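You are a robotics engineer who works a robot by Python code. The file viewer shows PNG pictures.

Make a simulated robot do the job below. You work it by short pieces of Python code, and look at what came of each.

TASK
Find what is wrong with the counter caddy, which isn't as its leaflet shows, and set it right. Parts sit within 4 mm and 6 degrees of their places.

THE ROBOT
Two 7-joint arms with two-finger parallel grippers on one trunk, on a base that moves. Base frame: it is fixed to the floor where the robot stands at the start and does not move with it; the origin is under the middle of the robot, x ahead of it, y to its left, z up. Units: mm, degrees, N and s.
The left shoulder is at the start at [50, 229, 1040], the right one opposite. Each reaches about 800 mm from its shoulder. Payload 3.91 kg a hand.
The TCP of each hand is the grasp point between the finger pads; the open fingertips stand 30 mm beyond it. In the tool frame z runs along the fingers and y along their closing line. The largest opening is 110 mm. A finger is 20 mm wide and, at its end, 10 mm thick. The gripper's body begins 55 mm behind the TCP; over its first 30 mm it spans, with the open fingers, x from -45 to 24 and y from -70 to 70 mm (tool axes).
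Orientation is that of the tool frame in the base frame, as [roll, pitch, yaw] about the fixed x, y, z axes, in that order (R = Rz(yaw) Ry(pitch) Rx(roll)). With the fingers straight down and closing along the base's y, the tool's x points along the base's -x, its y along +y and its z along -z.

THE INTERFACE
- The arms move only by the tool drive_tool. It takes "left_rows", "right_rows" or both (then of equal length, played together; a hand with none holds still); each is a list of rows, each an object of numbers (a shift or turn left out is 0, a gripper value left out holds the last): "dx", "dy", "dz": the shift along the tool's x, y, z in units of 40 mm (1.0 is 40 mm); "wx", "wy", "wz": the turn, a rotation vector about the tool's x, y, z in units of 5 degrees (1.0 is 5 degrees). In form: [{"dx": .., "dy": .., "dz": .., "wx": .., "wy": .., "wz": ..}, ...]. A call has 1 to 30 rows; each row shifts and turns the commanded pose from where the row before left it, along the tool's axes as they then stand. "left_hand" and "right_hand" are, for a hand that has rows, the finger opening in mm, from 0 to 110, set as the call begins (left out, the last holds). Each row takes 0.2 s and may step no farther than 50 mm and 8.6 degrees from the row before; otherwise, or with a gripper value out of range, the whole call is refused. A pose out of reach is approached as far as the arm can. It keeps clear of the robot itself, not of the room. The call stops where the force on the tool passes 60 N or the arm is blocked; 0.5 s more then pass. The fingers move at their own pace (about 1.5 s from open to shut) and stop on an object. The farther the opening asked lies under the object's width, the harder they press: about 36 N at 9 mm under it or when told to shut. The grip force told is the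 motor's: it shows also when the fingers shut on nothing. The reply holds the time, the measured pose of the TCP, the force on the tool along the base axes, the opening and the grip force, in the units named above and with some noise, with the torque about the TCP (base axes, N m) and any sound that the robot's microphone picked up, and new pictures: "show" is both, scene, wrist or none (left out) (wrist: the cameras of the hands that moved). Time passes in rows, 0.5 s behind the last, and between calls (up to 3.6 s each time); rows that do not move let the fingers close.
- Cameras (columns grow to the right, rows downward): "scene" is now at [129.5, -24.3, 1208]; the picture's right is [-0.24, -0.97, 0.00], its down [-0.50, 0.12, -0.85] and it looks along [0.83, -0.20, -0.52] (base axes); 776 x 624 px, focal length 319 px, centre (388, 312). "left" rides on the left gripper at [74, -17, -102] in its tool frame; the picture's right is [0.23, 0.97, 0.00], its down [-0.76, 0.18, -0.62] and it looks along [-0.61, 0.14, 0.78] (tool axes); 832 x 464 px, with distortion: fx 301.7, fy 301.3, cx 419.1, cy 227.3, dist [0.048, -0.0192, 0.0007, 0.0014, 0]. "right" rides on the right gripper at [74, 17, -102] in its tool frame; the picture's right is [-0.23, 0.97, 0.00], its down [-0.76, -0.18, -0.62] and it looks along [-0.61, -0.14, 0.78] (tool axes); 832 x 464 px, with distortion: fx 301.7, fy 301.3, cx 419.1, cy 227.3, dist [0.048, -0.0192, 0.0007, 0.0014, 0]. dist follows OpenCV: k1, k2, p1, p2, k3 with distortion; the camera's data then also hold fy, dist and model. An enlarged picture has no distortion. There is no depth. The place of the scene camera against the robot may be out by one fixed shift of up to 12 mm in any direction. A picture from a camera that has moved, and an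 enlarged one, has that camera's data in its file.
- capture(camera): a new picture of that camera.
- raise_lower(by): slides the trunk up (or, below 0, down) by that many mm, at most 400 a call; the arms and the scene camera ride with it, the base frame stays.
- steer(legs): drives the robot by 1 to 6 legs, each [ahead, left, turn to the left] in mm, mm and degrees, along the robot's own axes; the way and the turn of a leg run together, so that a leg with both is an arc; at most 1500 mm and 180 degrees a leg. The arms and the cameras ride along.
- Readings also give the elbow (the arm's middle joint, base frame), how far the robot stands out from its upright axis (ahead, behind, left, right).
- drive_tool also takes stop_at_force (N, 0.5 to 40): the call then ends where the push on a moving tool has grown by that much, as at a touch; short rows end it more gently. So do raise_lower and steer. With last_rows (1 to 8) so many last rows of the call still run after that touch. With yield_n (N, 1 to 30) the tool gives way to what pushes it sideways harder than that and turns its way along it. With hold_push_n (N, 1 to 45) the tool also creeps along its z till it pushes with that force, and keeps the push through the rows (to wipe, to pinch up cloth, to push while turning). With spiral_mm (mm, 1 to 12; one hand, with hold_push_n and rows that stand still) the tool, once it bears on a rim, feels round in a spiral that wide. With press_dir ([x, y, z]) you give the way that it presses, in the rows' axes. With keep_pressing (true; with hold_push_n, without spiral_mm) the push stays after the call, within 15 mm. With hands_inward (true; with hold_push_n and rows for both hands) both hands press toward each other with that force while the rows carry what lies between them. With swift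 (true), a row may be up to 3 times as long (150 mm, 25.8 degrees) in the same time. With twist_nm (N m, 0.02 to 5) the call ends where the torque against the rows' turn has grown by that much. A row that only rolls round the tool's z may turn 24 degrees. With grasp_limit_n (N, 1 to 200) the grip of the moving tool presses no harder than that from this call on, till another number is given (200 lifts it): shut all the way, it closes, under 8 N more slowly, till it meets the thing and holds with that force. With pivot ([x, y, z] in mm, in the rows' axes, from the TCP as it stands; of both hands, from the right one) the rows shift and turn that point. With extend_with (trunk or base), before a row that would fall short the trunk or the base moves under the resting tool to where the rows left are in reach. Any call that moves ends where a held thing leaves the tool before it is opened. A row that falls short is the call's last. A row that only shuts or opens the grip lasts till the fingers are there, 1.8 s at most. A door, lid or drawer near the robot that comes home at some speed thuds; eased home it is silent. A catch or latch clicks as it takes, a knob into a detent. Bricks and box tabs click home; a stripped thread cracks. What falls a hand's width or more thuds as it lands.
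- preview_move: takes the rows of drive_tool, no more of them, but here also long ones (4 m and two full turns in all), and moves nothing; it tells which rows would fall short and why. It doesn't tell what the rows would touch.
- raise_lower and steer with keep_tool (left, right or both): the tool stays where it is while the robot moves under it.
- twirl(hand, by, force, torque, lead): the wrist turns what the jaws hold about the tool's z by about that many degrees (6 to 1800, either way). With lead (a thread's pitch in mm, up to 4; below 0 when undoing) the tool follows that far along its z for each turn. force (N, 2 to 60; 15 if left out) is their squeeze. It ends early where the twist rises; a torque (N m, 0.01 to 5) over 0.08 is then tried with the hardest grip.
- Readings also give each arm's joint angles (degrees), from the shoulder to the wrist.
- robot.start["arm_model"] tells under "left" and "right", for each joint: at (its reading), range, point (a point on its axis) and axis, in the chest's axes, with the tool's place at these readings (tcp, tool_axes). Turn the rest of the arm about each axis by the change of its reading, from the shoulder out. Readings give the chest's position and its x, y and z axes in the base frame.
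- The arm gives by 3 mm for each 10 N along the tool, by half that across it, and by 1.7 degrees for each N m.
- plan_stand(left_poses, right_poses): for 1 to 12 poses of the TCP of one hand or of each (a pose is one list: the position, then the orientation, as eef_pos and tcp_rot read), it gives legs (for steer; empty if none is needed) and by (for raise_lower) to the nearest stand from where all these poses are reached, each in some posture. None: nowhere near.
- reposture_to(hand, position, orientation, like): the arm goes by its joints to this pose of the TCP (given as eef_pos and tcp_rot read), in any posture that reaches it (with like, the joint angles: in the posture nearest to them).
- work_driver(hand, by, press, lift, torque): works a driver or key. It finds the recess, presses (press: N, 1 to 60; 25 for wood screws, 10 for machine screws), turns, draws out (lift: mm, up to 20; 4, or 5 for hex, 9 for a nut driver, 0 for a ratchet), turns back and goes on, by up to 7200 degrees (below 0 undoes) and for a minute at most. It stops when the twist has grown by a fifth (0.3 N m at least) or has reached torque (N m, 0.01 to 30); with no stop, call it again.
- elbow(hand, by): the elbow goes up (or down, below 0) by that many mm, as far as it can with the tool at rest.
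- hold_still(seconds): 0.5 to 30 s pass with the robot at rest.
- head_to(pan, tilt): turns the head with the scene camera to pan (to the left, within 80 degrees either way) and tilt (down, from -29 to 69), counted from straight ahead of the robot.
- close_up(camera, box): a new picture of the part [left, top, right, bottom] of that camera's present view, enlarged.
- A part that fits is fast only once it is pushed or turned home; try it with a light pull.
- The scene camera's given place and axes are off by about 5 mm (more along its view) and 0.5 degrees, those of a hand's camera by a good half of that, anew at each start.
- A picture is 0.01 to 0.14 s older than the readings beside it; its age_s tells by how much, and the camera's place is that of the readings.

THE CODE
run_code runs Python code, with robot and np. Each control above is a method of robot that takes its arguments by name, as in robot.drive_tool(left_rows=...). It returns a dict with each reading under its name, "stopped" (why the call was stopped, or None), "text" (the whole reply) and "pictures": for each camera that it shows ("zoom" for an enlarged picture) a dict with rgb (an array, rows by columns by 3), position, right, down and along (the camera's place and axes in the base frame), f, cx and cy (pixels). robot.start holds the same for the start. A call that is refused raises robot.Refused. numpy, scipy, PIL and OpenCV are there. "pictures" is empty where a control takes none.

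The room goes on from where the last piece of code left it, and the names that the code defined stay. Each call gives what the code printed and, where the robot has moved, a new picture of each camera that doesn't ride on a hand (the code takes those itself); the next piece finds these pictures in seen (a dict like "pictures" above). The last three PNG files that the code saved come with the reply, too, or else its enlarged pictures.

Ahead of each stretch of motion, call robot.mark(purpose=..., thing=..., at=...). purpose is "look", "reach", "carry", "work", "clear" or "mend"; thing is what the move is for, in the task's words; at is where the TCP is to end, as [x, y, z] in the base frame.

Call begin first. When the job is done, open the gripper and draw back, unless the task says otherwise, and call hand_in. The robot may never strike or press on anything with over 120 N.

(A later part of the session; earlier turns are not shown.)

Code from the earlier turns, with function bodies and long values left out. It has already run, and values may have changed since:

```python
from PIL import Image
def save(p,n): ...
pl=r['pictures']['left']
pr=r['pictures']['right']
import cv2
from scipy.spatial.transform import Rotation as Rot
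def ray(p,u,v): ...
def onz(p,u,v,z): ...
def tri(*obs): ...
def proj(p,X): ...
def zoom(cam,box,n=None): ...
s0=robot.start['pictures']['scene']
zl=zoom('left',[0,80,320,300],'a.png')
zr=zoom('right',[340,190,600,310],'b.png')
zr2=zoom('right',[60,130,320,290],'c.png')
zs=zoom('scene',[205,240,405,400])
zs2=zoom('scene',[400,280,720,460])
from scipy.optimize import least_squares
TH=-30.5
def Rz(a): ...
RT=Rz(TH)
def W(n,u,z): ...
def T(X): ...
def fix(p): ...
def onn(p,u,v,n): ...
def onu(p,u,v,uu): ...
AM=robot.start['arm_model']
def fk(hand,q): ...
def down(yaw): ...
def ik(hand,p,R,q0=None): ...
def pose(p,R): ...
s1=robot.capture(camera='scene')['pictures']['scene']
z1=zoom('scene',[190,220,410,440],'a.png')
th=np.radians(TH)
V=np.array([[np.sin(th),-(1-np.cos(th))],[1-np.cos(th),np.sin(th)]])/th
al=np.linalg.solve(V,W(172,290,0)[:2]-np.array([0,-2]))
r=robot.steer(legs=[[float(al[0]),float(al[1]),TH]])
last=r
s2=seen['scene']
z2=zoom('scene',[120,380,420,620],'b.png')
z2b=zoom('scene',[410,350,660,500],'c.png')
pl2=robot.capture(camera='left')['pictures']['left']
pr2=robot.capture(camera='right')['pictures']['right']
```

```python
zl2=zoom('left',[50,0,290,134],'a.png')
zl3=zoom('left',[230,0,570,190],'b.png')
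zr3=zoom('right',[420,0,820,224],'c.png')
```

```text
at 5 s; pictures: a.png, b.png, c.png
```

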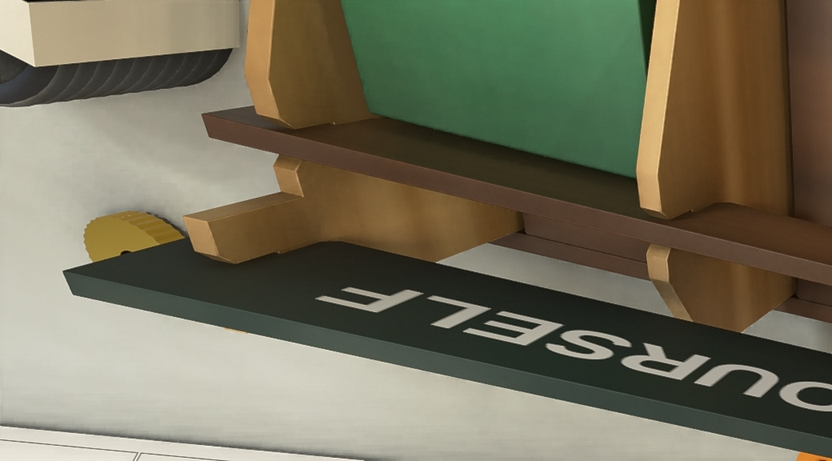

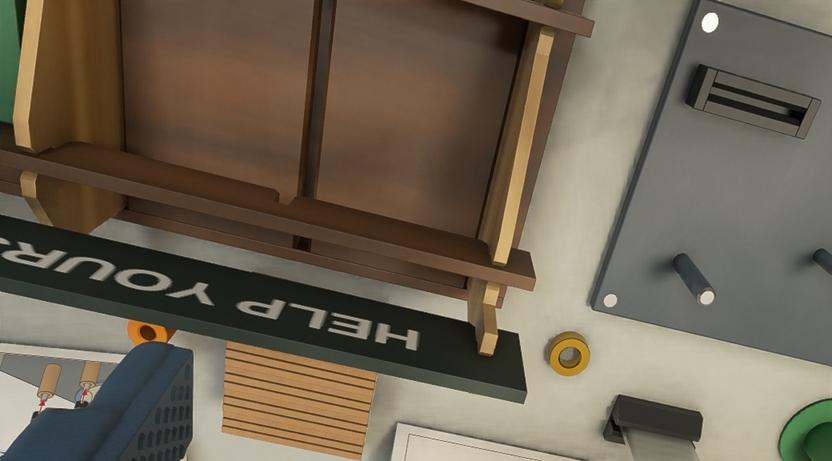

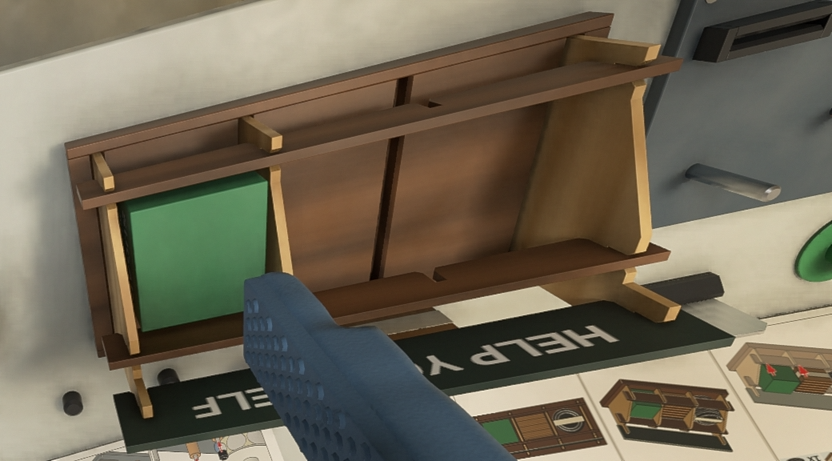

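```python
for p in (zs,zs2,z1,z2,z2b,s0,s1,s2): p['cam']='scene'
for p in (zl,zl2,zl3,pl,pl2): p['cam']='left'
for p in (zr,zr2,zr3,pr,pr2): p['cam']='right'
def zoom(cam,box,n=None):
    p=robot.close_up(camera=cam,box=[int(b) for b in box])['pictures']['zoom']; p['cam']=cam
    if n: save(p,n)
    return p
def cap(cam,n=None):
    p=robot.capture(camera=cam)['pictures'][cam]; p['cam']=cam
    if n: save(p,n)
    return p
CAL={c:np.zeros(6) for c in ('scene','left','right')}
def cor(p,cal=None):
    c=(cal or CAL)[p['cam']]
    M=np.stack([p['right'],p['down'],p['along']],1); U,_,Vt=np.linalg.svd(M); M=U@Vt
    M2=M@Rot.from_rotvec(np.radians(c[3:])).as_matrix()
    q=dict(p); q['position']=np.array(p['position'])+M@c[:3]; q['right'],q['down'],q['along']=M2.T
    return q
G=dict(n=530,u=358,yaw=0.5,zt=754,Wb=172,Hb=19,Wr=171,af=23,t=6,zf=837,hr=41,ab=125,zb=877,asg=152,zs=935,hs=60)
def CW(a,b,z,g=None):
    g=g or G
    return RT@(np.array([g['n'],g['u'],0])+Rz(g['yaw'])@np.array([a,b,z],float))
def pt(name,g):
    part,side,v,fb=name[0],name[1],name[2],name[3]
    s=1 if side=='L' else -1; t=g['t'] if fb=='b' else 0
    if part=='B': return CW(0,s*g['Wb'],g['zt']+(g['Hb'] if v=='t' else 0),g)
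    if part=='f': return CW(g['af']+t,s*g['Wr'],g['zf']-(0 if v=='t' else g['hr']),g)
    if part=='b': return CW(g['ab']+t,s*g['Wr'],g['zb']-(0 if v=='t' else g['hr']),g)
    if part=='s': return CW(g['asg']+t,s*g['Wr'],g['zs']-(0 if v=='t' else g['hs']),g)
OBS=[(zs,dict(BRbf=(660,603),BRtf=(664,569),BLtf=(55,435),BLbf=(66,467),fRtf=(668,444),fLtf=(50,323),fRbf=(667,510),bLtf=(153,176),sLtf=(162,63),sLtb=(168,58))),
(z1,dict(BRbf=(602,605),BRtf=(604,585),BLtf=(196,484),BLbf=(204,502),fLtf=(194,411),fRtf=(609,507),bLtf=(261,301),sLtf=(266,227))),
(z2,dict(BLtf=(71,560),BLbf=(87,578),BRtf=(728,391),BRbf=(726,409),fLtf=(39,466),fLtb=(43,454),fRtf=(719,305),fRtb=(717,296),bLtf=(83,233),bLtb=(86,224),bRtf=(683,120),bRtb=(681,114),sLtf=(63,123),sLtb=(67,114),sRtf=(673,21),sRtb=(671,16),sLbf=(104,192),sRbf=(673,89))),
(zl,dict(BRbf=(341,68),BRtf=(312,81),fRtf=(206,159),fRbf=(275,124),bRtf=(98,333),sRbf=(100,357))),
(zl2,dict(bRtf=(202,114),bRtb=(210,137),sRtf=(63,271),sRtb=(74,294))),
(zl3,dict(bLtf=(535,279),bLtb=(533,291),sLtf=(527,389),sLtb=(525,403),fLtf=(594,22),fLtb=(590,37),sLbf=(518,334),bLbf=(529,252))),
(zr,dict(BRbf=(436,120),fRtf=(447,268))),
(zr3,dict(BRbf=(65,143),BLtf=(613,14),fRtf=(80,200),fRtb=(82,209),fLtf=(683,59),fLtb=(679,71),bRtf=(108,363),bRtb=(110,369),bLtf=(671,251),bLtb=(667,260),sLtf=(735,338),sLtb=(731,345),sRtf=(125,447),sRtb=(127,453),sRbf=(113,395)))]
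keysG=list(G)
def unpack(x):
    g=dict(zip(keysG,x[:len(keysG)])); y=x[len(keysG):]
    return g,dict(scene=y[:6],left=y[6:12],right=y[12:18])
def res(x,verb=False):
    g,cal=unpack(x); out=[]
    for p,o in OBS:
        q=cor(p,cal); e=proj(q,[pt(k,g) for k in o])-np.array(list(o.values()))
        if verb: print(p['cam'],{k:tuple(np.round(v,1).tolist()) for k,v in zip(o,e)})
        out+=list(e.ravel()/1.2)
    out+=list(cal['scene'][:3]/8)+list(cal['scene'][3:]/0.4)
    for c in('left','right'): out+=list(cal[c][:3]/2)+list(cal[c][3:]/0.25)
    return np.array(out)
s=least_squares(res,np.r_[list(G.values()),np.zeros(18)],loss='soft_l1')
G,CAL=unpack(s.x); res(s.x,True)
sd=np.sqrt(np.diag(np.linalg.inv(s.jac.T@s.jac)))
print({k:(round(float(G[k]),1),round(float(d),1)) for k,d in zip(keysG,sd)})
with np.printoptions(precision=2): print(CAL)
```

```text
scene {'BRbf': (-0.6, -0.1), 'BRtf': (-5.2, 0.5), 'BLtf': (1.1, 0.1), 'BLbf': (0.9, -0.2), 'fRtf': (-2.5, 0.2), 'fLtf': (0.6, -0.1), 'fRbf': (-0.7, 0.2), 'bLtf': (-0.6, -1.3), 'sLtf': (-0.4, -1.4), 'sLtb': (-0.2, 0.3)}
scene {'BRbf': (0.7, 1.6), 'BRtf': (-1.6, 1.4), 'BLtf': (1.1, -0.8), 'BLbf': (-0.2, 0.8), 'fLtf': (0.4, -0.1), 'fRtf': (-2.1, -0.3), 'bLtf': (-0.8, 0.9), 'sLtf': (0.8, -0.2)}
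scene {'BLtf': (-0.4, 1.5), 'BLbf': (0.2, -0.1), 'BRtf': (-0.3, 0.2), 'BRbf': (0.6, 0.3), 'fLtf': (-0.2, 0.2), 'fLtb': (0.6, -0.6), 'fRtf': (1.1, -0.2), 'fRtb': (0.7, -0.6), 'bLtf': (0.1, -0.2), 'bLtb': (0.8, -0.1), 'bRtf': (0.0, -0.4), 'bRtb': (0.2, -1.3), 'sLtf': (-0.3, -0.7), 'sLtb': (-0.4, 0.3), 'sRtf': (0.4, 1.0), 'sRtb': (0.6, -0.1), 'sLbf': (0.0, 0.0), 'sRbf': (0.7, -0.0)}
left {'BRbf': (-0.6, 0.0), 'BRtf': (-1.3, 0.8), 'fRtf': (0.4, -1.1), 'fRbf': (-0.5, -0.4), 'bRtf': (-0.1, -2.5), 'sRbf': (-0.5, -0.1)}
left {'bRtf': (0.3, 1.0), 'bRtb': (-0.3, -0.1), 'sRtf': (0.8, 0.7), 'sRtb': (-0.3, -0.0)}
left {'bLtf': (1.1, -0.3), 'bLtb': (-0.3, -0.8), 'sLtf': (0.6, 2.3), 'sLtb': (-1.0, -0.3), 'fLtf': (0.1, 0.1), 'fLtb': (-0.2, 0.2), 'sLbf': (0.7, -0.4), 'bLbf': (0.7, -0.4)}
right {'BRbf': (-3.3, 2.7), 'fRtf': (0.9, 0.2)}
right {'BRbf': (-0.3, -0.1), 'BLtf': (0.6, 0.6), 'fRtf': (1.6, 0.6), 'fRtb': (0.9, 0.1), 'fLtf': (-0.1, 0.0), 'fLtb': (-0.2, -0.9), 'bRtf': (0.4, -0.5), 'bRtb': (-0.7, 0.4), 'bLtf': (-0.3, 0.3), 'bLtb': (-0.0, -0.1), 'sLtf': (0.3, -1.0), 'sLtb': (-0.3, 0.5), 'sRtf': (0.6, -1.1), 'sRtb': (-0.5, -0.5), 'sRbf': (-0.4, -0.7)}
{'n': (523.7, 1.4), 'u': (358.3, 1.7), 'yaw': (0.5, 0.1), 'zt': (761.1, 2.2), 'Wb': (169.6, 0.5), 'Hb': (21.9, 0.6), 'Wr': (167.9, 0.5), 'af': (17.1, 0.4), 't': (5.3, 0.2), 'zf': (844.4, 2.0), 'hr': (39.7, 0.6), 'ab': (112.0, 0.6), 'zb': (884.6, 2.1), 'asg': (139.9, 0.7), 'zs': (941.7, 2.0), 'hs': (60.7, 0.6)}
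{'scene': array([ 0.41,  3.36,  5.9 , -0.31,  0.12, -0.49]), 'left': array([ 1.09, -0.46, -1.28, -0.  , -0.03,  0.18]), 'right': array([ 6.33, -0.39,  0.02, -0.12,  0.1 ,  0.02])}
at 5 s; pictures: none, as the robot has not moved
```

```python
z3=zoom('scene',[480,355,605,470],'a.png')
zr4=zoom('right',[140,130,350,260],'b.png')
z4=zoom('scene',[340,255,510,395],'c.png')
```

```text
at 5 s; pictures: a.png, b.png, c.png
```

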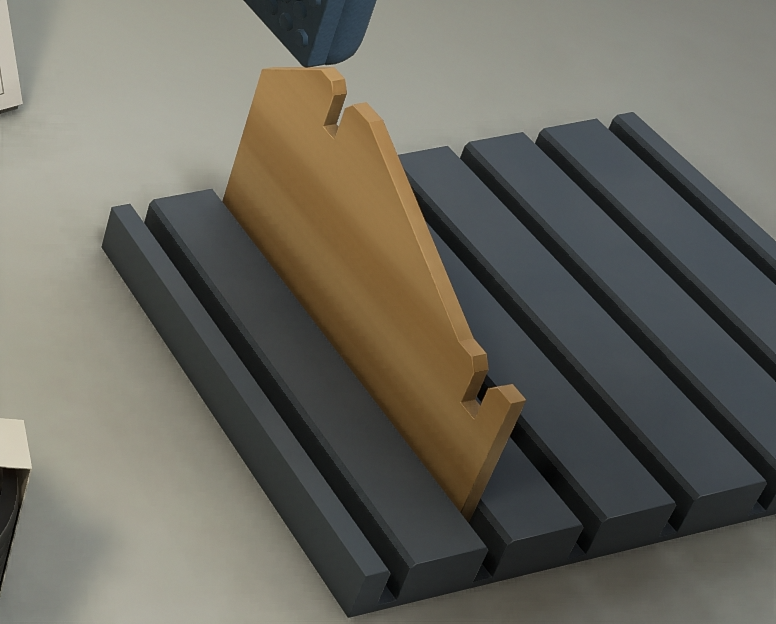

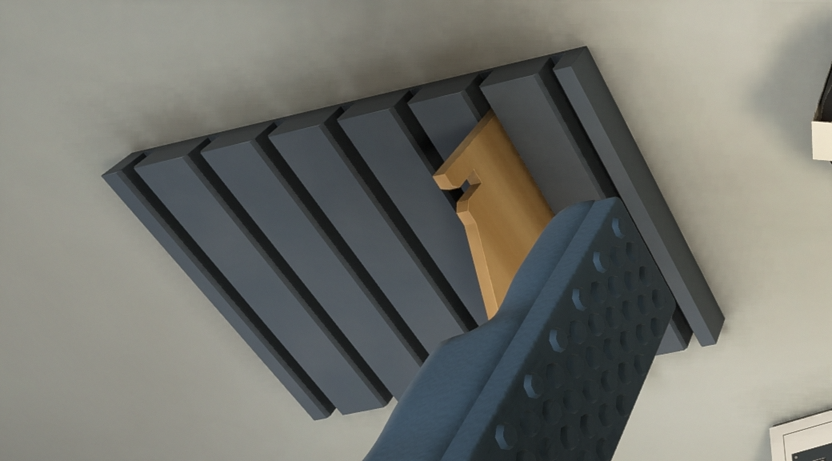

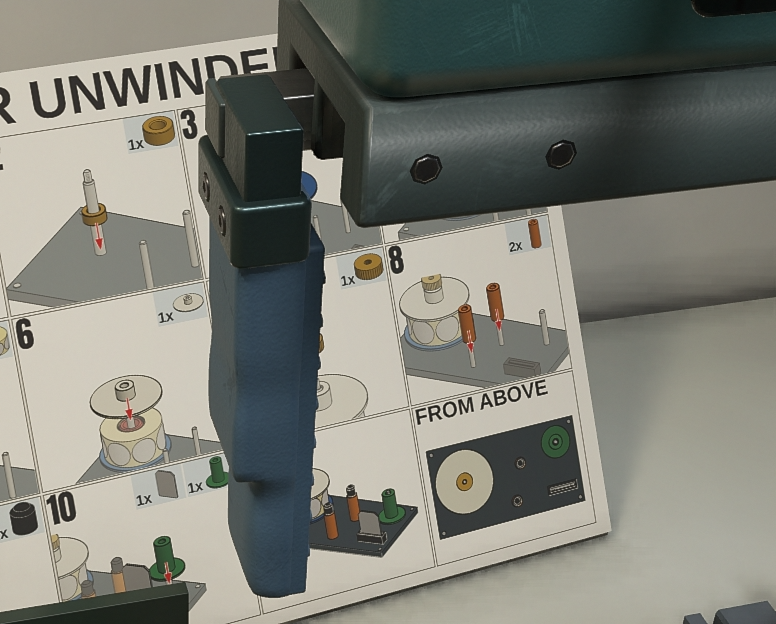

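```python
def C(X,g=None):
    g=g or G
    return Rz(g['yaw']).T@(T(X)-[g['n'],g['u'],0])
def ctri(*o):
    X,e=tri(*[(cor(p),u,v) for p,u,v in o]); return C(X),e
def cpl(p,u,v,ax,val):
    o,d=ray(cor(p),u,v); o2=C(o); d2=C(o+d)-o2; return o2+d2*(val-o2[ax])/d2[ax]
def sub(p,box):
    # virtual zoom data for an earlier close-up of picture p
    k=min(p['rgb'].shape[1]/(box[2]-box[0]),p['rgb'].shape[0]/(box[3]-box[1])); q=dict(p); q['f']=p['f']*k
    q['cx']=(p['cx']-(box[0]+box[2])/2)*k+388; q['cy']=(p['cy']-(box[1]+box[3])/2)*k+312; return q
zd=sub(s0,[530,305,610,410]); t=sub(s2,[480,355,605,470]); print(t['f'],t['cx'],t['cy'],z3['f'],z3['cx'],z3['cy'])
print('rack FL bot',ctri((z3,350,617),(zr4,586,47),(zd,145,611)))
print('rack BL bot',ctri((z3,101,248),(zr4,725,318)))
print('rack BL top',ctri((z3,112,207),(zr4,716,343)))
print('rack FL top',ctri((z3,365,577),(zr4,573,65)))
print('rack FR bot',ctri((z2b,735,366),(zr4,135,152),(zr2,152,74),(zs2,726,491)))
print('rack FR top',ctri((z2b,751,341),(zr4,102,175),(zr2,110,96),(zs2,744,468)))
print('rack BR top',ctri((z2b,552,159),(zr4,314,420),(zr2,218,357),(zs2,633,300)))
print('div post FL top',ctri((z3,513,404),(zr4,445,174),(zd,396,417)))
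print('div post FR top',ctri((z3,526,400),(zr4,433,177),(zd,417,420)))
print('div rear top L',ctri((z3,262,70),(zd,326,91)))
print('div hump L',ctri((z3,372,123),(zd,379,122)))
print('div hump R',ctri((z3,384,121),(zd,399,124)))
bL=ctri((z3,513,404),(zr4,445,174),(zd,396,417))[0][1]
for uv in [(461,513),(513,404),(500,388),(487,390),(473,415),(462,402),(474,370),(474,356),(463,341),(372,123),(356,105),(345,110),(333,138),(324,126),(333,95),(334,82),(322,68),(262,70),(224,198)]: print(uv,cpl(z3,*uv,1,bL))
print('installed divider post',ctri((z2,501,378),(zr3,273,139),(z1,442,481),(zs,416,411)),ctri((z2,513,376),(zr3,282,137),(z1,451,483),(zs,429,413)))
print('groove',[cpl(z2,*uv,2,783) for uv in [(317,484),(337,480),(330,386),(348,382),(349,228),(363,225)]])
print('groove L',[cpl(zl3,*uv,2,783) for uv in [(314,2),(337,2),(298,197),(317,199),(293,248),(311,252)]])
print('groove R',[cpl(zr3,*uv,2,783) for uv in [(398,79),(413,75),(371,277),(384,275)]])
# finger profile
Rr=Rot.from_euler('xyz',last['right_tcp_rot'],degrees=True).as_matrix(); Pr=np.array(last['right_eef_pos'])
def tpl(p,u,v,P,R,ax,val):
    o,d=ray(cor(p),u,v); o=R.T@(o-P); d=R.T@d; return o+d*(val-o[ax])/d[ax]
for uv in [(306,592),(262,597),(250,570),(255,490),(237,470),(240,380),(243,268),(245,207),(250,133),(322,255),(308,203)]: print(uv,tpl(z4,*uv,Pr,Rr,0,10))
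```

```text
1728.7513043478261 -450.3304347826087 -233.3217391304347 1728.8 -450.3 -233.3
rack FL bot (array([  54.5, -443.5,  758.1]), [0.4, 0.9, 0.5])
rack BL bot (array([ 230.4, -446.9,  750.3]), [0.5, 0.5])
rack BL top (array([ 227. , -444.5,  778.8]), [0.4, 0.4])
rack FL top (array([  54.6, -442.9,  780.3]), [0.3, 0.3])
rack FR bot (array([  55.1, -700.7,  756.8]), [1.9, 0.6, 1.5, 1.1])
rack FR top (array([  54.8, -700.5,  780.9]), [1.6, 1.3, 1.6, 1.0])
rack BR top (array([ 225.6, -700.3,  781.5]), [1.0, 1.4, 1.3, 1.4])
div post FL top (array([  69.7, -492.8,  836.2]), [0.5, 0.6, 0.2])
div post FR top (array([  69.9, -498.2,  836.5]), [0.7, 0.9, 0.3])
div rear top L (array([ 220. , -491.8,  851.5]), [0.2, 0.2])
div hump L (array([ 160.5, -491.7,  877.4]), [0.1, 0.1])
div hump R (array([ 160.9, -497.2,  877.3]), [0.2, 0.2])
(461, 513) [  70.4 -492.8  776.8]
(513, 404) [  69.7 -492.8  835.5]
(500, 388) [  76.1 -492.8  835.7]
(487, 390) [  80.  -492.8  829.9]
(473, 415) [  80.9 -492.8  815.8]
(462, 402) [  86.5 -492.8  815.7]
(474, 370) [  87.2 -492.8  831.4]
(474, 356) [  89.2 -492.8  836.2]
(463, 341) [  95.1 -492.8  836.8]
(372, 123) [ 161.6 -492.8  876.4]
(356, 105) [ 171.1 -492.8  876.5]
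(345, 110) [ 175.2 -492.8  870.4]
(333, 138) [ 176.4 -492.8  855.2]
(324, 126) [ 182.3 -492.8  855.8]
(333, 95) [ 182.8 -492.8  871. ]
(334, 82) [ 184.3 -492.8  876.1]
(322, 68) [ 191.9 -492.8  876.4]
(262, 70) [ 221.2 -492.8  850.1]
(224, 198) [ 221.3 -492.8  779. ]
installed divider post (array([  7.9, -48.4, 842.2]), [0.9, 2.8, 0.6, 1.4]) (array([  8.1, -52. , 842.6]), [1.8, 5.5, 2.6, 1.4])
groove [array([  6.3,  55.2, 783. ]), array([  5.8,  45.1, 783. ]), array([ 54.8,  54.8, 783. ]), array([ 54.6,  44.9, 783. ]), array([155.1,  55.5, 783. ]), array([155.2,  46.4, 783. ])]
groove L [array([ 41.4,  44.7, 783. ]), array([ 38.9,  55.4, 783. ]), array([129.8,  45.5, 783. ]), array([128.4,  55.7, 783. ]), array([157.6,  45.3, 783. ]), array([157.5,  55.5, 783. ])]
groove R [array([  6.4,  46. , 783. ]), array([  6.3,  55.1, 783. ]), array([141.9,  46.4, 783. ]), array([142.4,  56.1, 783. ])]
(306, 592) [10.  60.8 28.2]
(262, 597) [10.  69.1 27.6]
(250, 570) [10.  71.4 20.5]
(255, 490) [10.  70.9  2.1]
(237, 470) [10.  74.2 -3. ]
(240, 380) [ 10.   74.  -21.7]
(243, 268) [ 10.   73.9 -42.9]
(245, 207) [ 10.   73.7 -53.7]
(250, 133) [ 10.   73.2 -65.9]
(322, 255) [ 10.   61.3 -43.6]
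(308, 203) [ 10.   63.9 -53.1]
at 5 s; pictures: none, as the robot has not moved
```

```python
zl4=zoom('left',[270,110,440,206],'a.png')
zr5=zoom('right',[310,115,480,211],'b.png')
z5=zoom('scene',[0,230,200,391],'c.png')
print('stirrer top back L',ctri((zl3,363,459),(zs,385,191),(z1,402,311)))
print('green', ctri((z2,511,186),(zs,524,282),(z1,511,381)),ctri((z2,642,161),(zr3,143,331),(z1,607,398)),ctri((z2,519,321),(zs,457,365),(z1,467,451)),ctri((z2,668,287),(zs,615,399),(z1,575,474),(zr3,130,213)))
print('band',ctri((z2b,207,363),(zs2,171,268),(zr,70,284)),ctri((z2b,205,337),(zs2,177,255),(zr,51,305)),ctri((z2b,52,351),(zs2,68,229)),ctri((z2b,52,324),(zs2,77,218)))
```

```text
stirrer top back L (array([255.6, 112.8, 808.4]), [15.6, 3.0, 18.0])
green (array([108.8, -58.6, 857. ]), [0.2, 0.2, 0.3]) (array([ 105.1, -139.9,  862.5]), [0.6, 0.9, 0.6]) (array([ 26.3, -60. , 858.4]), [0.8, 1.2, 0.6]) (array([  27.3, -140.6,  856.7]), [0.7, 0.4, 0.9, 0.1])
band (array([  81.6, -324.9,  837.4]), [0.4, 1.9, 1.5]) (array([  95.2, -329.6,  840.2]), [0.2, 0.2, 0.4]) (array([ 108.3, -243.4,  837.1]), [0.2, 0.2]) (array([ 123.7, -248.3,  839. ]), [0.3, 0.3])
at 5 s; pictures: a.png, b.png, c.png
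```

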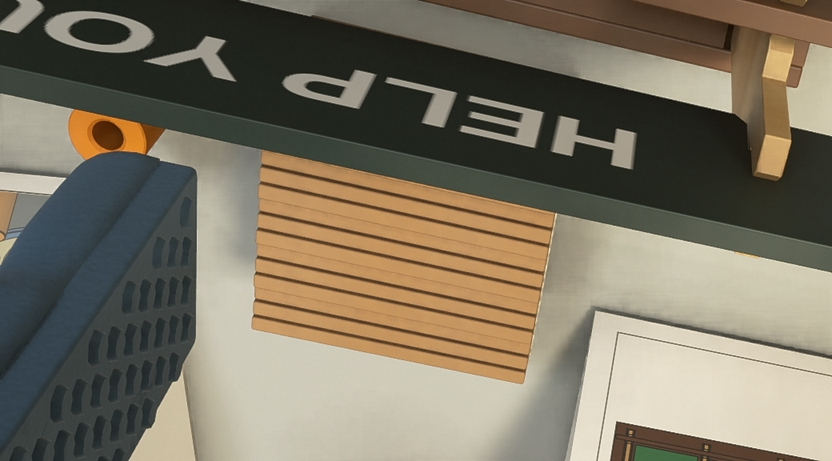

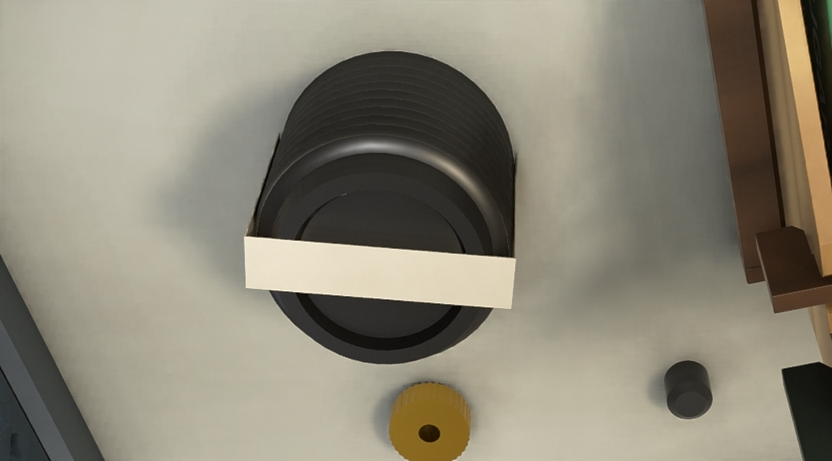

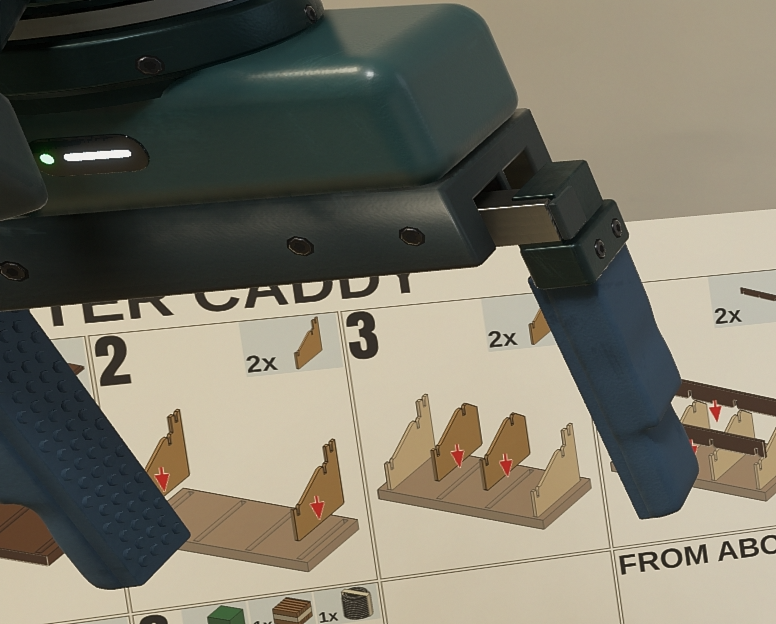

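```python
def PR(r,h): return np.array(r[h+'_eef_pos'],float),Rot.from_euler('xyz',r[h+'_tcp_rot'],degrees=True).as_matrix()
G.update(sx=15,sy1=44,sy2=23,sz=-62,ra=55,rb=-443,ryaw=0,rW=257,rD=172,rH=24)
keysG=list(G)
SCR=[(pl2,'left',last,{-1:(222,290),-2:(333,305),2:(561,337),1:(644,350)}),(pr2,'right',last,{-1:(190,344),-2:(278,330),2:(520,296),1:(640,280)}),
     (z4,'right',last,{1:(427,168),2:(561,154)}),(z5,'left',last,{-1:(412,236),-2:(300,246),2:(13,271)}),
     (pl,'left',robot.start,{-1:(222,290),-2:(333,305),2:(561,337),1:(644,350)}),(pr,'right',robot.start,{-1:(190,344),-2:(278,330),2:(520,296),1:(640,280)}),
     (zs2,'right',robot.start,{1:(87,120),2:(160,112),-2:(325,95)})]
def RK(x,y,z,g=None):
    g=g or G; v=np.array([g['ra'],g['rb'],g['zt']])+Rz(g['ryaw'])@np.array([x,y,z],float); return CW(*v,g)
def rpt(k,g): return RK(g['rD'] if k[0]=='B' else 0,-g['rW'] if k[1]=='R' else 0,g['rH'] if k[2]=='t' else 0,g)
ROBS=[(z3,dict(FLb=(350,617),BLb=(101,248),BLt=(112,207),FLt=(365,577))),(zr4,dict(FLb=(586,47),BLb=(725,318),BLt=(716,343),FLt=(573,65),FRb=(135,152),FRt=(102,175),BRt=(314,420))),(zd,dict(FLb=(145,611))),
 (z2b,dict(FRb=(735,366),FRt=(751,341),BRt=(552,159))),(zr2,dict(FRb=(152,74),FRt=(110,96),BRt=(218,357))),(zs2,dict(FRb=(726,491),FRt=(744,468),BRt=(633,300)))]
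for p,h,r,o in SCR[:2]+SCR[4:6]:
    P,R=PR(r,h); print(h,R.T@(p['position']-P))
def res2(x,verb=False):
    g,cal=unpack(x); out=list(res(x,verb))
    for p,h,r,o in SCR:
        P,R=PR(r,h); q=cor(p,cal)
        for k,uv in o.items():
            X=P+R@np.array([g['sx'],np.sign(k)*g['sy%d'%abs(k)],g['sz']]); oo,d=ray(q,*uv); v=X-oo; e=v-d*(v@d)
            if verb: print(p['cam'],h,k,R.T@e)
            out+=list(e/0.6)
    for p,o in ROBS:
        q=cor(p,cal); e=proj(q,[rpt(k,g) for k in o])-np.array(list(o.values()))
        if verb: print(p['cam'],{k:tuple(np.round(v,1).tolist()) for k,v in zip(o,e)})
        out+=list(e.ravel()/1.5)
    return np.array(out)
s=least_squares(res2,np.r_[list(G.values()),np.zeros(18)],loss='soft_l1')
G,CAL=unpack(s.x); res2(s.x,True)
sd=np.sqrt(np.diag(np.linalg.inv(s.jac.T@s.jac)))
print({k:(round(float(G[k]),1),round(float(d),1)) for k,d in zip(keysG,sd)})
with np.printoptions(precision=2): print(CAL)
```

```text
left [  73.2  -17.7 -103.3]
right [  71.5   16.7 -103. ]
left [  73.7  -17.4 -103.8]
right [  73.3   15.3 -101.8]
scene {'BRbf': (-0.1, 1.5), 'BRtf': (-4.6, 1.4), 'BLtf': (0.6, -0.2), 'BLbf': (0.6, 0.2), 'fRtf': (-2.1, 0.9), 'fLtf': (0.2, -0.6), 'fRbf': (-0.4, 0.6), 'bLtf': (-1.3, -2.0), 'sLtf': (-0.8, -2.0), 'sLtb': (-0.7, -0.3)}
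scene {'BRbf': (0.8, 3.1), 'BRtf': (-1.5, 2.5), 'BLtf': (0.7, -0.5), 'BLbf': (-0.5, 1.5), 'fLtf': (0.1, 0.2), 'fRtf': (-2.1, 0.8), 'bLtf': (-1.3, 1.2), 'sLtf': (0.4, 0.1)}
scene {'BLtf': (-0.4, 0.5), 'BLbf': (0.5, -0.8), 'BRtf': (-0.6, -0.2), 'BRbf': (0.2, 0.3), 'fLtf': (0.1, -0.5), 'fLtb': (0.8, -1.0), 'fRtf': (0.9, -0.2), 'fRtb': (0.5, -0.4), 'bLtf': (-0.0, -0.3), 'bLtb': (0.6, -0.0), 'bRtf': (0.1, 0.0), 'bRtb': (0.3, -0.7), 'sLtf': (-0.2, -0.8), 'sLtb': (-0.3, 0.4), 'sRtf': (0.6, 1.6), 'sRtb': (0.9, 0.6), 'sLbf': (-0.2, -0.2), 'sRbf': (0.8, 0.3)}
left {'BRbf': (-0.0, -0.5), 'BRtf': (-1.5, 0.6), 'fRtf': (-0.4, -1.4), 'fRbf': (-1.1, -0.5), 'bRtf': (-0.7, -3.0), 'sRbf': (-0.7, -0.6)}
left {'bRtf': (0.6, 1.9), 'bRtb': (-0.1, 0.3), 'sRtf': (0.9, 1.3), 'sRtb': (-0.3, 0.2)}
left {'bLtf': (1.2, -0.4), 'bLtb': (-0.1, -1.1), 'sLtf': (0.1, 2.5), 'sLtb': (-1.4, -0.3), 'fLtf': (0.1, -0.3), 'fLtb': (-0.1, -0.4), 'sLbf': (0.8, -0.2), 'bLbf': (1.2, -0.4)}
right {'BRbf': (-3.5, 1.7), 'fRtf': (1.7, 0.1)}
right {'BRbf': (-0.2, 0.1), 'BLtf': (0.2, 1.6), 'fRtf': (2.2, 0.7), 'fRtb': (1.4, 0.1), 'fLtf': (-0.3, 0.8), 'fLtb': (-0.4, -0.3), 'bRtf': (0.8, -0.6), 'bRtb': (-0.3, 0.1), 'bLtf': (-0.0, 0.3), 'bLtb': (0.3, -0.3), 'sLtf': (0.3, -1.1), 'sLtb': (-0.2, 0.2), 'sRtf': (1.1, -1.3), 'sRtb': (-0.1, -0.8), 'sRbf': (-0.0, -0.7)}
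left left -1 [-0.   0.1  0. ]
left left -2 [0.  0.1 0.1]
left left 2 [ 0.   0.2 -0.2]
left left 1 [ 0.1  0.2 -0.2]
right right -1 [ 1.5 -0.9  0.6]
right right -2 [ 1.4 -1.2  0.5]
right right 2 [ 0.7 -1.   1.1]
right right 1 [ 0.5 -0.5  1.1]
scene right 1 [ 0.3 -0.9 -0.1]
scene right 2 [ 0.5 -1.2 -0.2]
scene left -1 [-0.1 -0.2  0.2]
scene left -2 [-0.  -0.1  0.1]
scene left 2 [ 0.1  0.2 -0.1]
left left -1 [-0.   0.2  0.1]
left left -2 [ 0.1 -0.1  0.1]
left left 2 [-0.2 -0.3  0.1]
left left 1 [-0.2 -0.2  0.2]
right right -1 [-0.6  0.2 -0.5]
right right -2 [-0.5  0.1 -0.6]
right right 2 [-0.3  0.3 -0.5]
right right 1 [-0.2  0.4 -0.6]
scene right 1 [-0.5  1.3  0.1]
scene right 2 [-0.4  0.9  0.1]
scene right -2 [-0.1 -0.  -0.2]
scene {'FLb': (-1.0, 0.2), 'BLb': (1.1, -1.0), 'BLt': (0.0, 0.7), 'FLt': (1.5, -0.9)}
right {'FLb': (1.2, -1.9), 'BLb': (0.1, 0.0), 'BLt': (0.2, -0.1), 'FLt': (-1.5, 0.3), 'FRb': (-2.7, -1.0), 'FRt': (0.3, -1.6), 'BRt': (0.9, -1.8)}
scene {'FLb': (-0.5, -1.2)}
scene {'FRb': (0.9, -1.8), 'FRt': (0.9, -0.0), 'BRt': (-0.4, 0.6)}
right {'FRb': (-0.7, 3.1), 'FRt': (-0.3, 3.8), 'BRt': (0.8, 2.5)}
scene {'FRb': (-0.7, 0.5), 'FRt': (0.0, 0.7), 'BRt': (0.4, 0.5)}
{'n': (523.6, 1.0), 'u': (353.8, 0.5), 'yaw': (0.6, 0.1), 'zt': (763.3, 1.9), 'Wb': (168.9, 0.3), 'Hb': (22.3, 0.6), 'Wr': (167.1, 0.2), 'af': (16.8, 0.4), 't': (5.2, 0.2), 'zf': (846.9, 1.9), 'hr': (39.3, 0.7), 'ab': (110.8, 0.5), 'zb': (887.2, 1.9), 'asg': (138.6, 0.5), 'zs': (943.9, 1.9), 'hs': (60.2, 0.6), 'sx': (21.7, 1.1), 'sy1': (46.4, 0.4), 'sy2': (25.4, 0.3), 'sz': (-65.1, 1.8), 'ra': (52.9, 0.5), 'rb': (-439.9, 0.6), 'ryaw': (0.1, 0.1), 'rW': (254.6, 0.5), 'rD': (169.2, 0.5), 'rH': (23.0, 0.5)}
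{'scene': array([ 3.54,  1.71,  6.91, -0.33,  0.09, -0.66]), 'left': array([-1.48, -1.81, -1.85,  0.05, -0.26,  0.01]), 'right': array([ 1.77,  0.74,  0.7 , -0.14,  0.28, -0.08])}
at 5 s; pictures: none, as the robot has not moved
```

```python
for i in range(4):
    r=robot.capture(camera='right'); p=r['pictures']['right']; print(list(r.keys()) if i==0 else '',p['position'],(p['along']*1000))
print(pr2['position'],pr2['along']*1000)
r=robot.preview_move(right_rows=[{'dx':0.1}]); print(r.keys(), r['text'])
for h,p in (('left',pl2),('right',pr2)):
    q=last[h+'_joint angles']; P,R,_=fk(h,q); A=np.array(last['chest axes']).T; Pw=A@P+last['chest position']; Rw=A@R
    print(Pw,last[h+'_eef_pos'],Rw.T@(p['position']-Pw)); 
    with np.printoptions(precision=4): print(Rw.T@np.stack([p['right'],p['down'],p['along']],1))
for h,p in (('left',pl),('right',pr)):
    st=robot.start; q=st[h+'_joint angles']; P,R,_=fk(h,AM[h]['at']); A=np.array(st['chest axes']).T; Pw=A@P+st['chest position']; Rw=A@R
    print(Pw,st[h+'_eef_pos'],Rw.T@(p['position']-Pw)); 
    with np.printoptions(precision=4): print(Rw.T@np.stack([p['right'],p['down'],p['along']],1))
```

```text
['stopped', 'text', 'taken', 'pictures'] [ 443.3  -73.2 1257.2] [ 454.8 -424.6 -782.9]
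 [ 443.3  -73.2 1257.2] [ 454.8 -424.6 -782.9]
 [ 443.3  -73.2 1257.2] [ 454.8 -424.6 -782.9]
 [ 443.3  -73.2 1257.2] [ 454.8 -424.6 -782.9]
[ 443.3  -73.2 1257.2] [ 454.8 -424.6 -782.9]
dict_keys(['stopped', 'text', 'every row is in reach', 'pictures']) every row is in reach
[ 768.5  111.  1120.9] [768.9, 110.3, 1120.6] [  72.4  -18.3 -103.1]
[[ 0.2289 -0.7615 -0.6064]
 [ 0.9734  0.1785  0.1432]
 [-0.0007 -0.6231  0.7821]]
[ 498.  -121.  1153.9] [497.2, -123.0, 1154.2] [  71.2   14.3 -103.3]
[[-0.2268 -0.7629 -0.6056]
 [ 0.974  -0.1769 -0.1418]
 [ 0.0011 -0.622   0.7831]]
[ 440.8  191.3 1011. ] [442.1, 191.9, 1011.0] [  72.4  -16.9 -103.8]
[[ 0.2272 -0.7617 -0.6068]
 [ 0.9738  0.1776  0.1418]
 [-0.0003 -0.6232  0.7821]]
[ 321.1 -145.2 1044.1] [321.2, -145.1, 1044.6] [  73.2   15.3 -102.3]
[[-0.2284 -0.761  -0.6072]
 [ 0.9735 -0.1782 -0.1427]
 [ 0.0003 -0.6238  0.7817]]
at 5 s; pictures: scene
```

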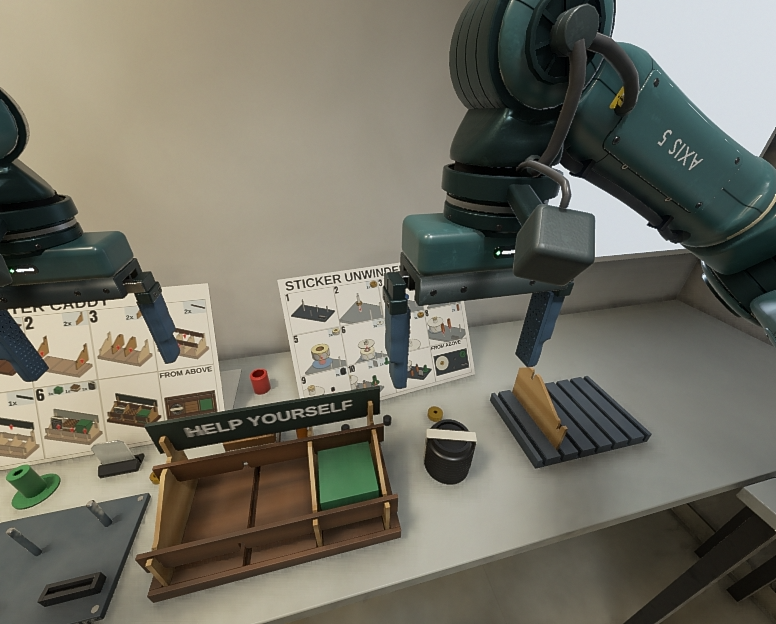

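```python
from scipy.spatial.transform import Slerp
def camM(p):
    M=np.stack([p['right'],p['down'],p['along']],1); U,_,Vt=np.linalg.svd(M); return U@Vt
MNT={}
for h,p in (('left',pl),('right',pr)):
    P,R,_=fk(h,AM[h]['at']); U,_,Vt=np.linalg.svd(R); R=U@Vt; P=P+robot.start['chest position']
    MNT[h]=(R.T@(p['position']-P),R.T@camM(p))
def toolw(h,p):
    R=camM(p)@MNT[h][1].T; return np.array(p['position'])-R@MNT[h][0],R
def fake(pL,pR):
    d={}
    for h,p in(('left',pL),('right',pR)):
        P,R=toolw(h,p); d[h+'_eef_pos']=P; d[h+'_tcp_rot']=Rot.from_matrix(R).as_euler('xyz',degrees=True)
    return d
f1,f2=fake(pl,pr),fake(pl2,pr2)
SCR=[(p,h,f1 if r is robot.start else f2,o) for p,h,r,o in SCR]
s=least_squares(res2,s.x,loss='soft_l1'); G,CAL=unpack(s.x); XFIT=s.x
print({k:round(float(G[k]),1) for k in keysG}); print(CAL)
def RC(): return RT@Rz(G['yaw'])
def now(h):
    P,R=toolw(h,cap(h)); return C(P),RC().T@R
def eul(R):
    e=Rot.from_matrix(R@down(0).T).as_euler('ZYX',degrees=True); y=e[0]
    return np.r_[Rot.from_matrix(R@down(y).T).as_rotvec(degrees=True)[:2],y]
def path(h,wps,rad=40,start=None):
    # wps: list of (pos,R); corners are rounded; returns dense samples
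    P0,R0=start or now(h); P=[P0]+[np.array(w[0],float) for w in wps]; Rs=[R0]+[w[1] for w in wps]
    n=len(P)-1; S=[];Q=[]
    L=[max(np.linalg.norm(P[i+1]-P[i]),1e-6) for i in range(n)]
    rads=rad if isinstance(rad,(list,tuple)) else [rad]*n
    cut=[0]+[min(rads[i-1],L[i-1]*(0.9 if i==1 else .5),L[i]*(0.9 if i==n-1 else .5)) for i in range(1,n)]+[0]
    for i in range(n):
        a,b=cut[i]/L[i],1-cut[i+1]/L[i]
        for t in np.linspace(a,b,40): S.append(i+t);Q.append(P[i]+(P[i+1]-P[i])*t)
        if i<n-1:
            c=cut[i+1]/L[i+1]; A=Q[-1];B=P[i+1];D=P[i+1]+(P[i+2]-P[i+1])*c
            for t in np.linspace(0,1,20)[1:-1]:
                Q.append((1-t)**2*A+2*t*(1-t)*B+t*t*D); S.append((1-t)**2*(i+b)+2*t*(1-t)*(i+1)+t*t*(i+1+c))
    return np.array(Q),np.array(S),Slerp(range(n+1),Rot.from_matrix(np.array(Rs)))
def cost(pa,v,w):
    Q,S,sl=pa; R=sl(S); d=np.linalg.norm(np.diff(Q,axis=0),axis=1)/v; a=np.degrees((R[:-1].inv()*R[1:]).magnitude())/w
    return np.r_[0,np.cumsum(np.maximum(d,a)+1e-9)]
def prof(N,ramp=3):
    k=np.arange(N)+0.5; s=np.minimum(1,np.minimum(k,N-k)/ramp); return s
def nrows(c):
    N=1
    while prof(N).sum()<c[-1]: N+=1
    return N
def mkrows(pa,c,N):
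    Q,S,sl=pa; s=np.r_[0,np.cumsum(prof(N))]; s=s/s[-1]*c[-1]
    P=np.stack([np.interp(s,c,Q[:,i]) for i in range(3)],1); R=sl(np.clip(np.interp(s,c,S),0,S[-1])).as_matrix(); rows=[]
    for i in range(N):
        d=R[i].T@(P[i+1]-P[i])/40; w=Rot.from_matrix(R[i].T@R[i+1]).as_rotvec(degrees=True)/5
        rows.append(dict(zip(['dx','dy','dz','wx','wy','wz'],map(float,np.r_[d,w]))))
    return rows
LOG=[]
def rep(r,hands):
    global last; last=r
    if r['stopped']: print('STOPPED',r['stopped'])
    for l in r['text'].split('\n'):
        if not l.startswith(('left_','right_','time','trunk','robot x','stands','chest','head pan')): print('  >',l)
    for h in hands:
        P,R=now(h); LOG.append((h,R.T@(C(r[h+'_eef_pos'])-P)))
        print(h,'at',P,'tilt/yaw',np.round(eul(R),2).tolist(),'F',RC().T@np.array(r[h+'_contact_force']),'M',np.round(RC().T@np.array(r[h+'_ft_torque']),2).tolist(),'w',r[h+'_width'],'g',r[h+'_gripper_force'],'q',r[h+'_joint angles'])
def go(left=None,right=None,v=42,w=7.5,rad=40,dry=False,**kw):
    pas={h:path(h,x,rad) for h,x in(('left',left),('right',right)) if x}
    cs={h:cost(pas[h],v,w) for h in pas}; N=max(nrows(c) for c in cs.values())
    rows={h+'_rows':mkrows(pas[h],cs[h],N) for h in pas}
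    assert N<=30,N
    t=robot.preview_move(**rows)['text']
    if dry or 'every row is in reach' not in t: print('PREVIEW',N,t); return None
    r=robot.drive_tool(**rows,**kw); rep(r,list(pas)); return r
def grip(h,wd,**kw):
    r=robot.drive_tool(**{h+'_rows':[{}],h+'_hand':wd},**kw); rep(r,[h]); return r
def mark(p,t,x): robot.mark(purpose=p,thing=t,at=[round(float(c),1) for c in CW(*x)])
print(now('left')[0],now('right')[0])
aS=G['asg']+G['t']/2
mark('reach','sign of the counter caddy',(aS,0,G['zs']+3))
go(left=[((aS,0,G['zs']+95),down(90)),((aS,0,G['zs']+48),down(90))],left_hand=30)
pa=cap('left','a.png')
```

```text
{'n': 523.1, 'u': 353.6, 'yaw': 0.7, 'zt': 763.4, 'Wb': 168.7, 'Hb': 22.2, 'Wr': 167.0, 'af': 16.8, 't': 5.2, 'zf': 846.9, 'hr': 39.4, 'ab': 110.8, 'zb': 887.2, 'asg': 138.5, 'zs': 943.8, 'hs': 60.1, 'sx': 22.6, 'sy1': 45.7, 'sy2': 25.1, 'sz': -65.6, 'ra': 52.8, 'rb': -439.9, 'ryaw': 0.1, 'rW': 254.7, 'rD': 169.1, 'rH': 23.1}
{'scene': array([ 3.4,  1.9,  6.7, -0.3,  0.1, -0.7]), 'left': array([-1.7, -2.9, -2.3, -0. , -0.2, -0.1]), 'right': array([ 1.9,  0.9,  0.6, -0.1,  0.3, -0.2])}
[  84.4  129.9 1120.2] [ -33.3 -205.6 1154.8]
  > left joints allow a turn about the tool's z of: [140.0, -200.0]
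left at [144.    0.9 992.4] tilt/yaw [0.03, -0.1, 89.94] F [-0.9 -0.8  0.4] M [-0.01, 0.02, 0.01] w 30.7 g 0.0 q [91.0, 20.6, -85.7, 84.0, 90.4, -94.7, -26.5]
at 9 s; pictures: scene, a.png
```

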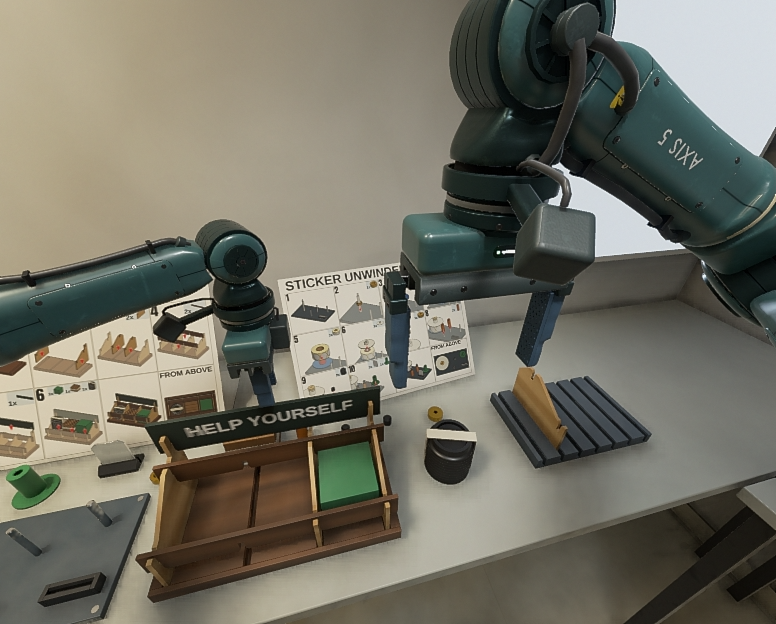

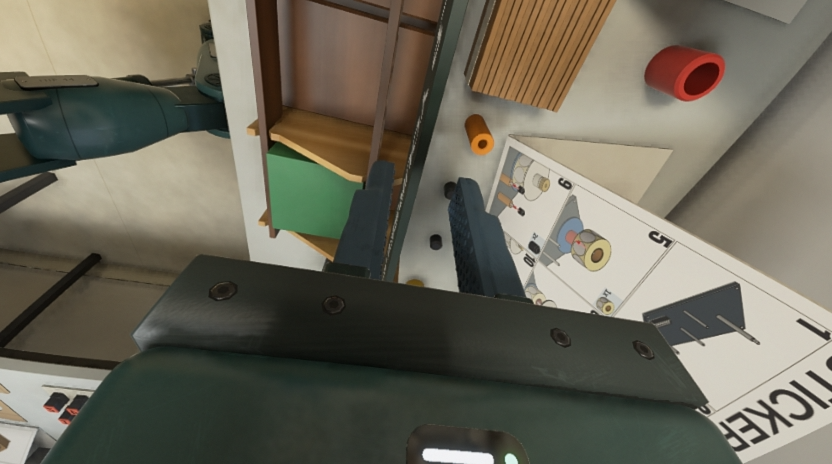

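```python
def boxE(lo,hi,F=None):
    F=F or (lambda x:CW(*x)); E=[]
    for ax in range(3):
        o=[i for i in range(3) if i!=ax]
        for s1 in(lo,hi):
            for s2 in(lo,hi):
                a=np.zeros(3);a[o[0]]=s1[o[0]];a[o[1]]=s2[o[1]];b=a.copy();a[ax]=lo[ax];b[ax]=hi[ax];E.append((F(a),F(b)))
    return E
def partsE():
    g=G;E=[]
    for a,z,h in((g['af'],g['zf'],g['hr']),(g['ab'],g['zb'],g['hr']),(g['asg'],g['zs'],g['hs'])): E+=boxE((a,-g['Wr'],z-h),(a+g['t'],g['Wr'],z))
    return E
def fingE(h,wd):
    P,R=toolw(h,cap(h)); F=lambda x:P+R@x
    return boxE((-10,wd/2,0),(10,wd/2+10,30),F)+boxE((-10,-wd/2-10,0),(10,-wd/2,30),F)
def over(p,n,*Es):
    im=p['rgb'].copy(); q=cor(p)
    for E,col in zip(Es,[(255,255,0),(255,0,0),(0,255,255),(255,0,255)]):
        for a,b in E:
            X=np.linspace(a,b,20); X=X[(X-q['position'])@q['along']>0.45*np.linalg.norm(X-q['position'],axis=1)]
            if len(X)>1: cv2.polylines(im,[np.round(np.clip(proj(q,X),-1e5,1e5)*8).astype(np.int32)],False,col,1,cv2.LINE_AA,3)
    Image.fromarray(im).save(n)
za=zoom('left',[230,0,730,280]); over(za,'a.png',partsE(),fingE('left',30.7))
zb=zoom('scene',[200,340,330,445]); over(zb,'b.png',partsE(),fingE('left',30.7))
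zst=zoom('left',[430,0,670,134],'c.png')
print(last['robot x, y, heading'],last['chest position'],last['chest axes'],LOG)
```

```text
[291.5, 165.7, -29.9] [291.5, 164.5, 1150.4] [[0.8679, -0.4968, 0.0], [0.4968, 0.8679, 0.0], [0.0, 0.0, 1.0]] [('left', array([-0.6, -1.4,  1.1]))]
at 9 s; pictures: a.png, b.png, c.png
```

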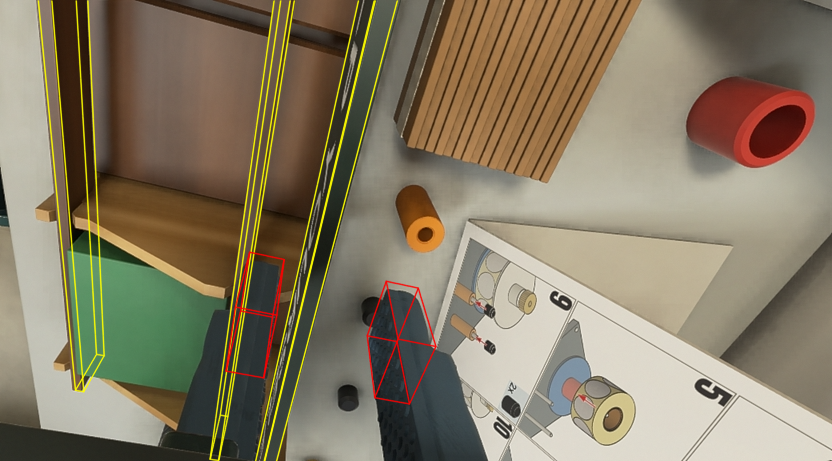

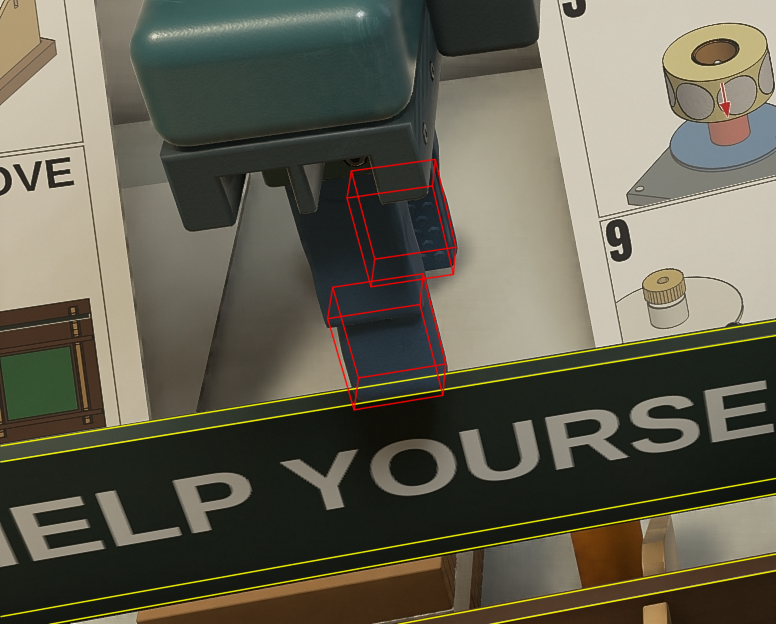

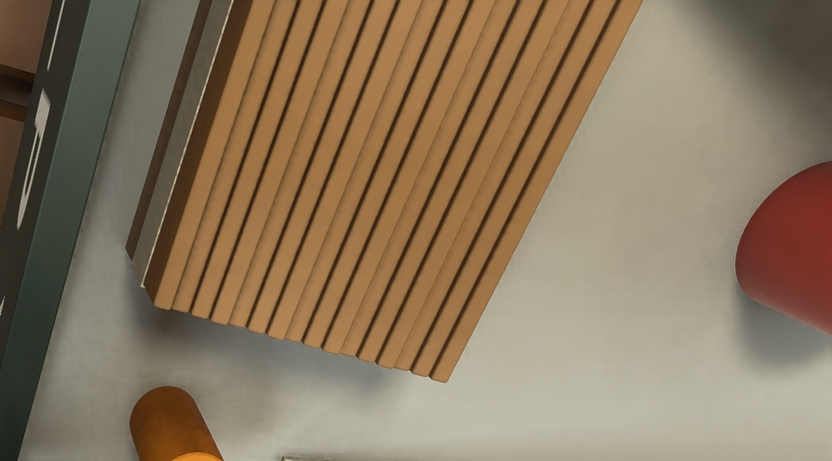

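```python
go(left=[((aS,0,G['zs']+2),down(90))],v=20)
grip('left',0)
SG=now('left')
za=zoom('left',[230,0,730,280],'a.png')
print('stirrer back R top',ctri((zst,446,383),(zl4,252,328)))
```

```text
> left joints allow a turn about the tool's z of: [140.0, -200.0]
left at [138.5  -0.2 944.7] tilt/yaw [0.04, 0.02, 90.0] F [ 0.1 -0.3  0.7] M [-0.01, -0.0, 0.0] w 30.7 g 0.0 q [88.0, 21.1, -89.2, 85.4, 88.2, -89.9, -25.7]
  > left joints allow a turn about the tool's z of: [140.0, -200.0]
left at [139.6   0.9 946.3] tilt/yaw [-0.06, -0.11, 90.07] F [2.8 0.2 0.3] M [0.0, -0.1, -0.02] w 5.6 g 35.5 q [88.2, 21.1, -89.2, 85.4, 88.1, -90.0, -25.7]
stirrer back R top (array([259.7,  18.4, 827.5]), [0.0, 0.0])
at 11 s; pictures: scene, a.png
```

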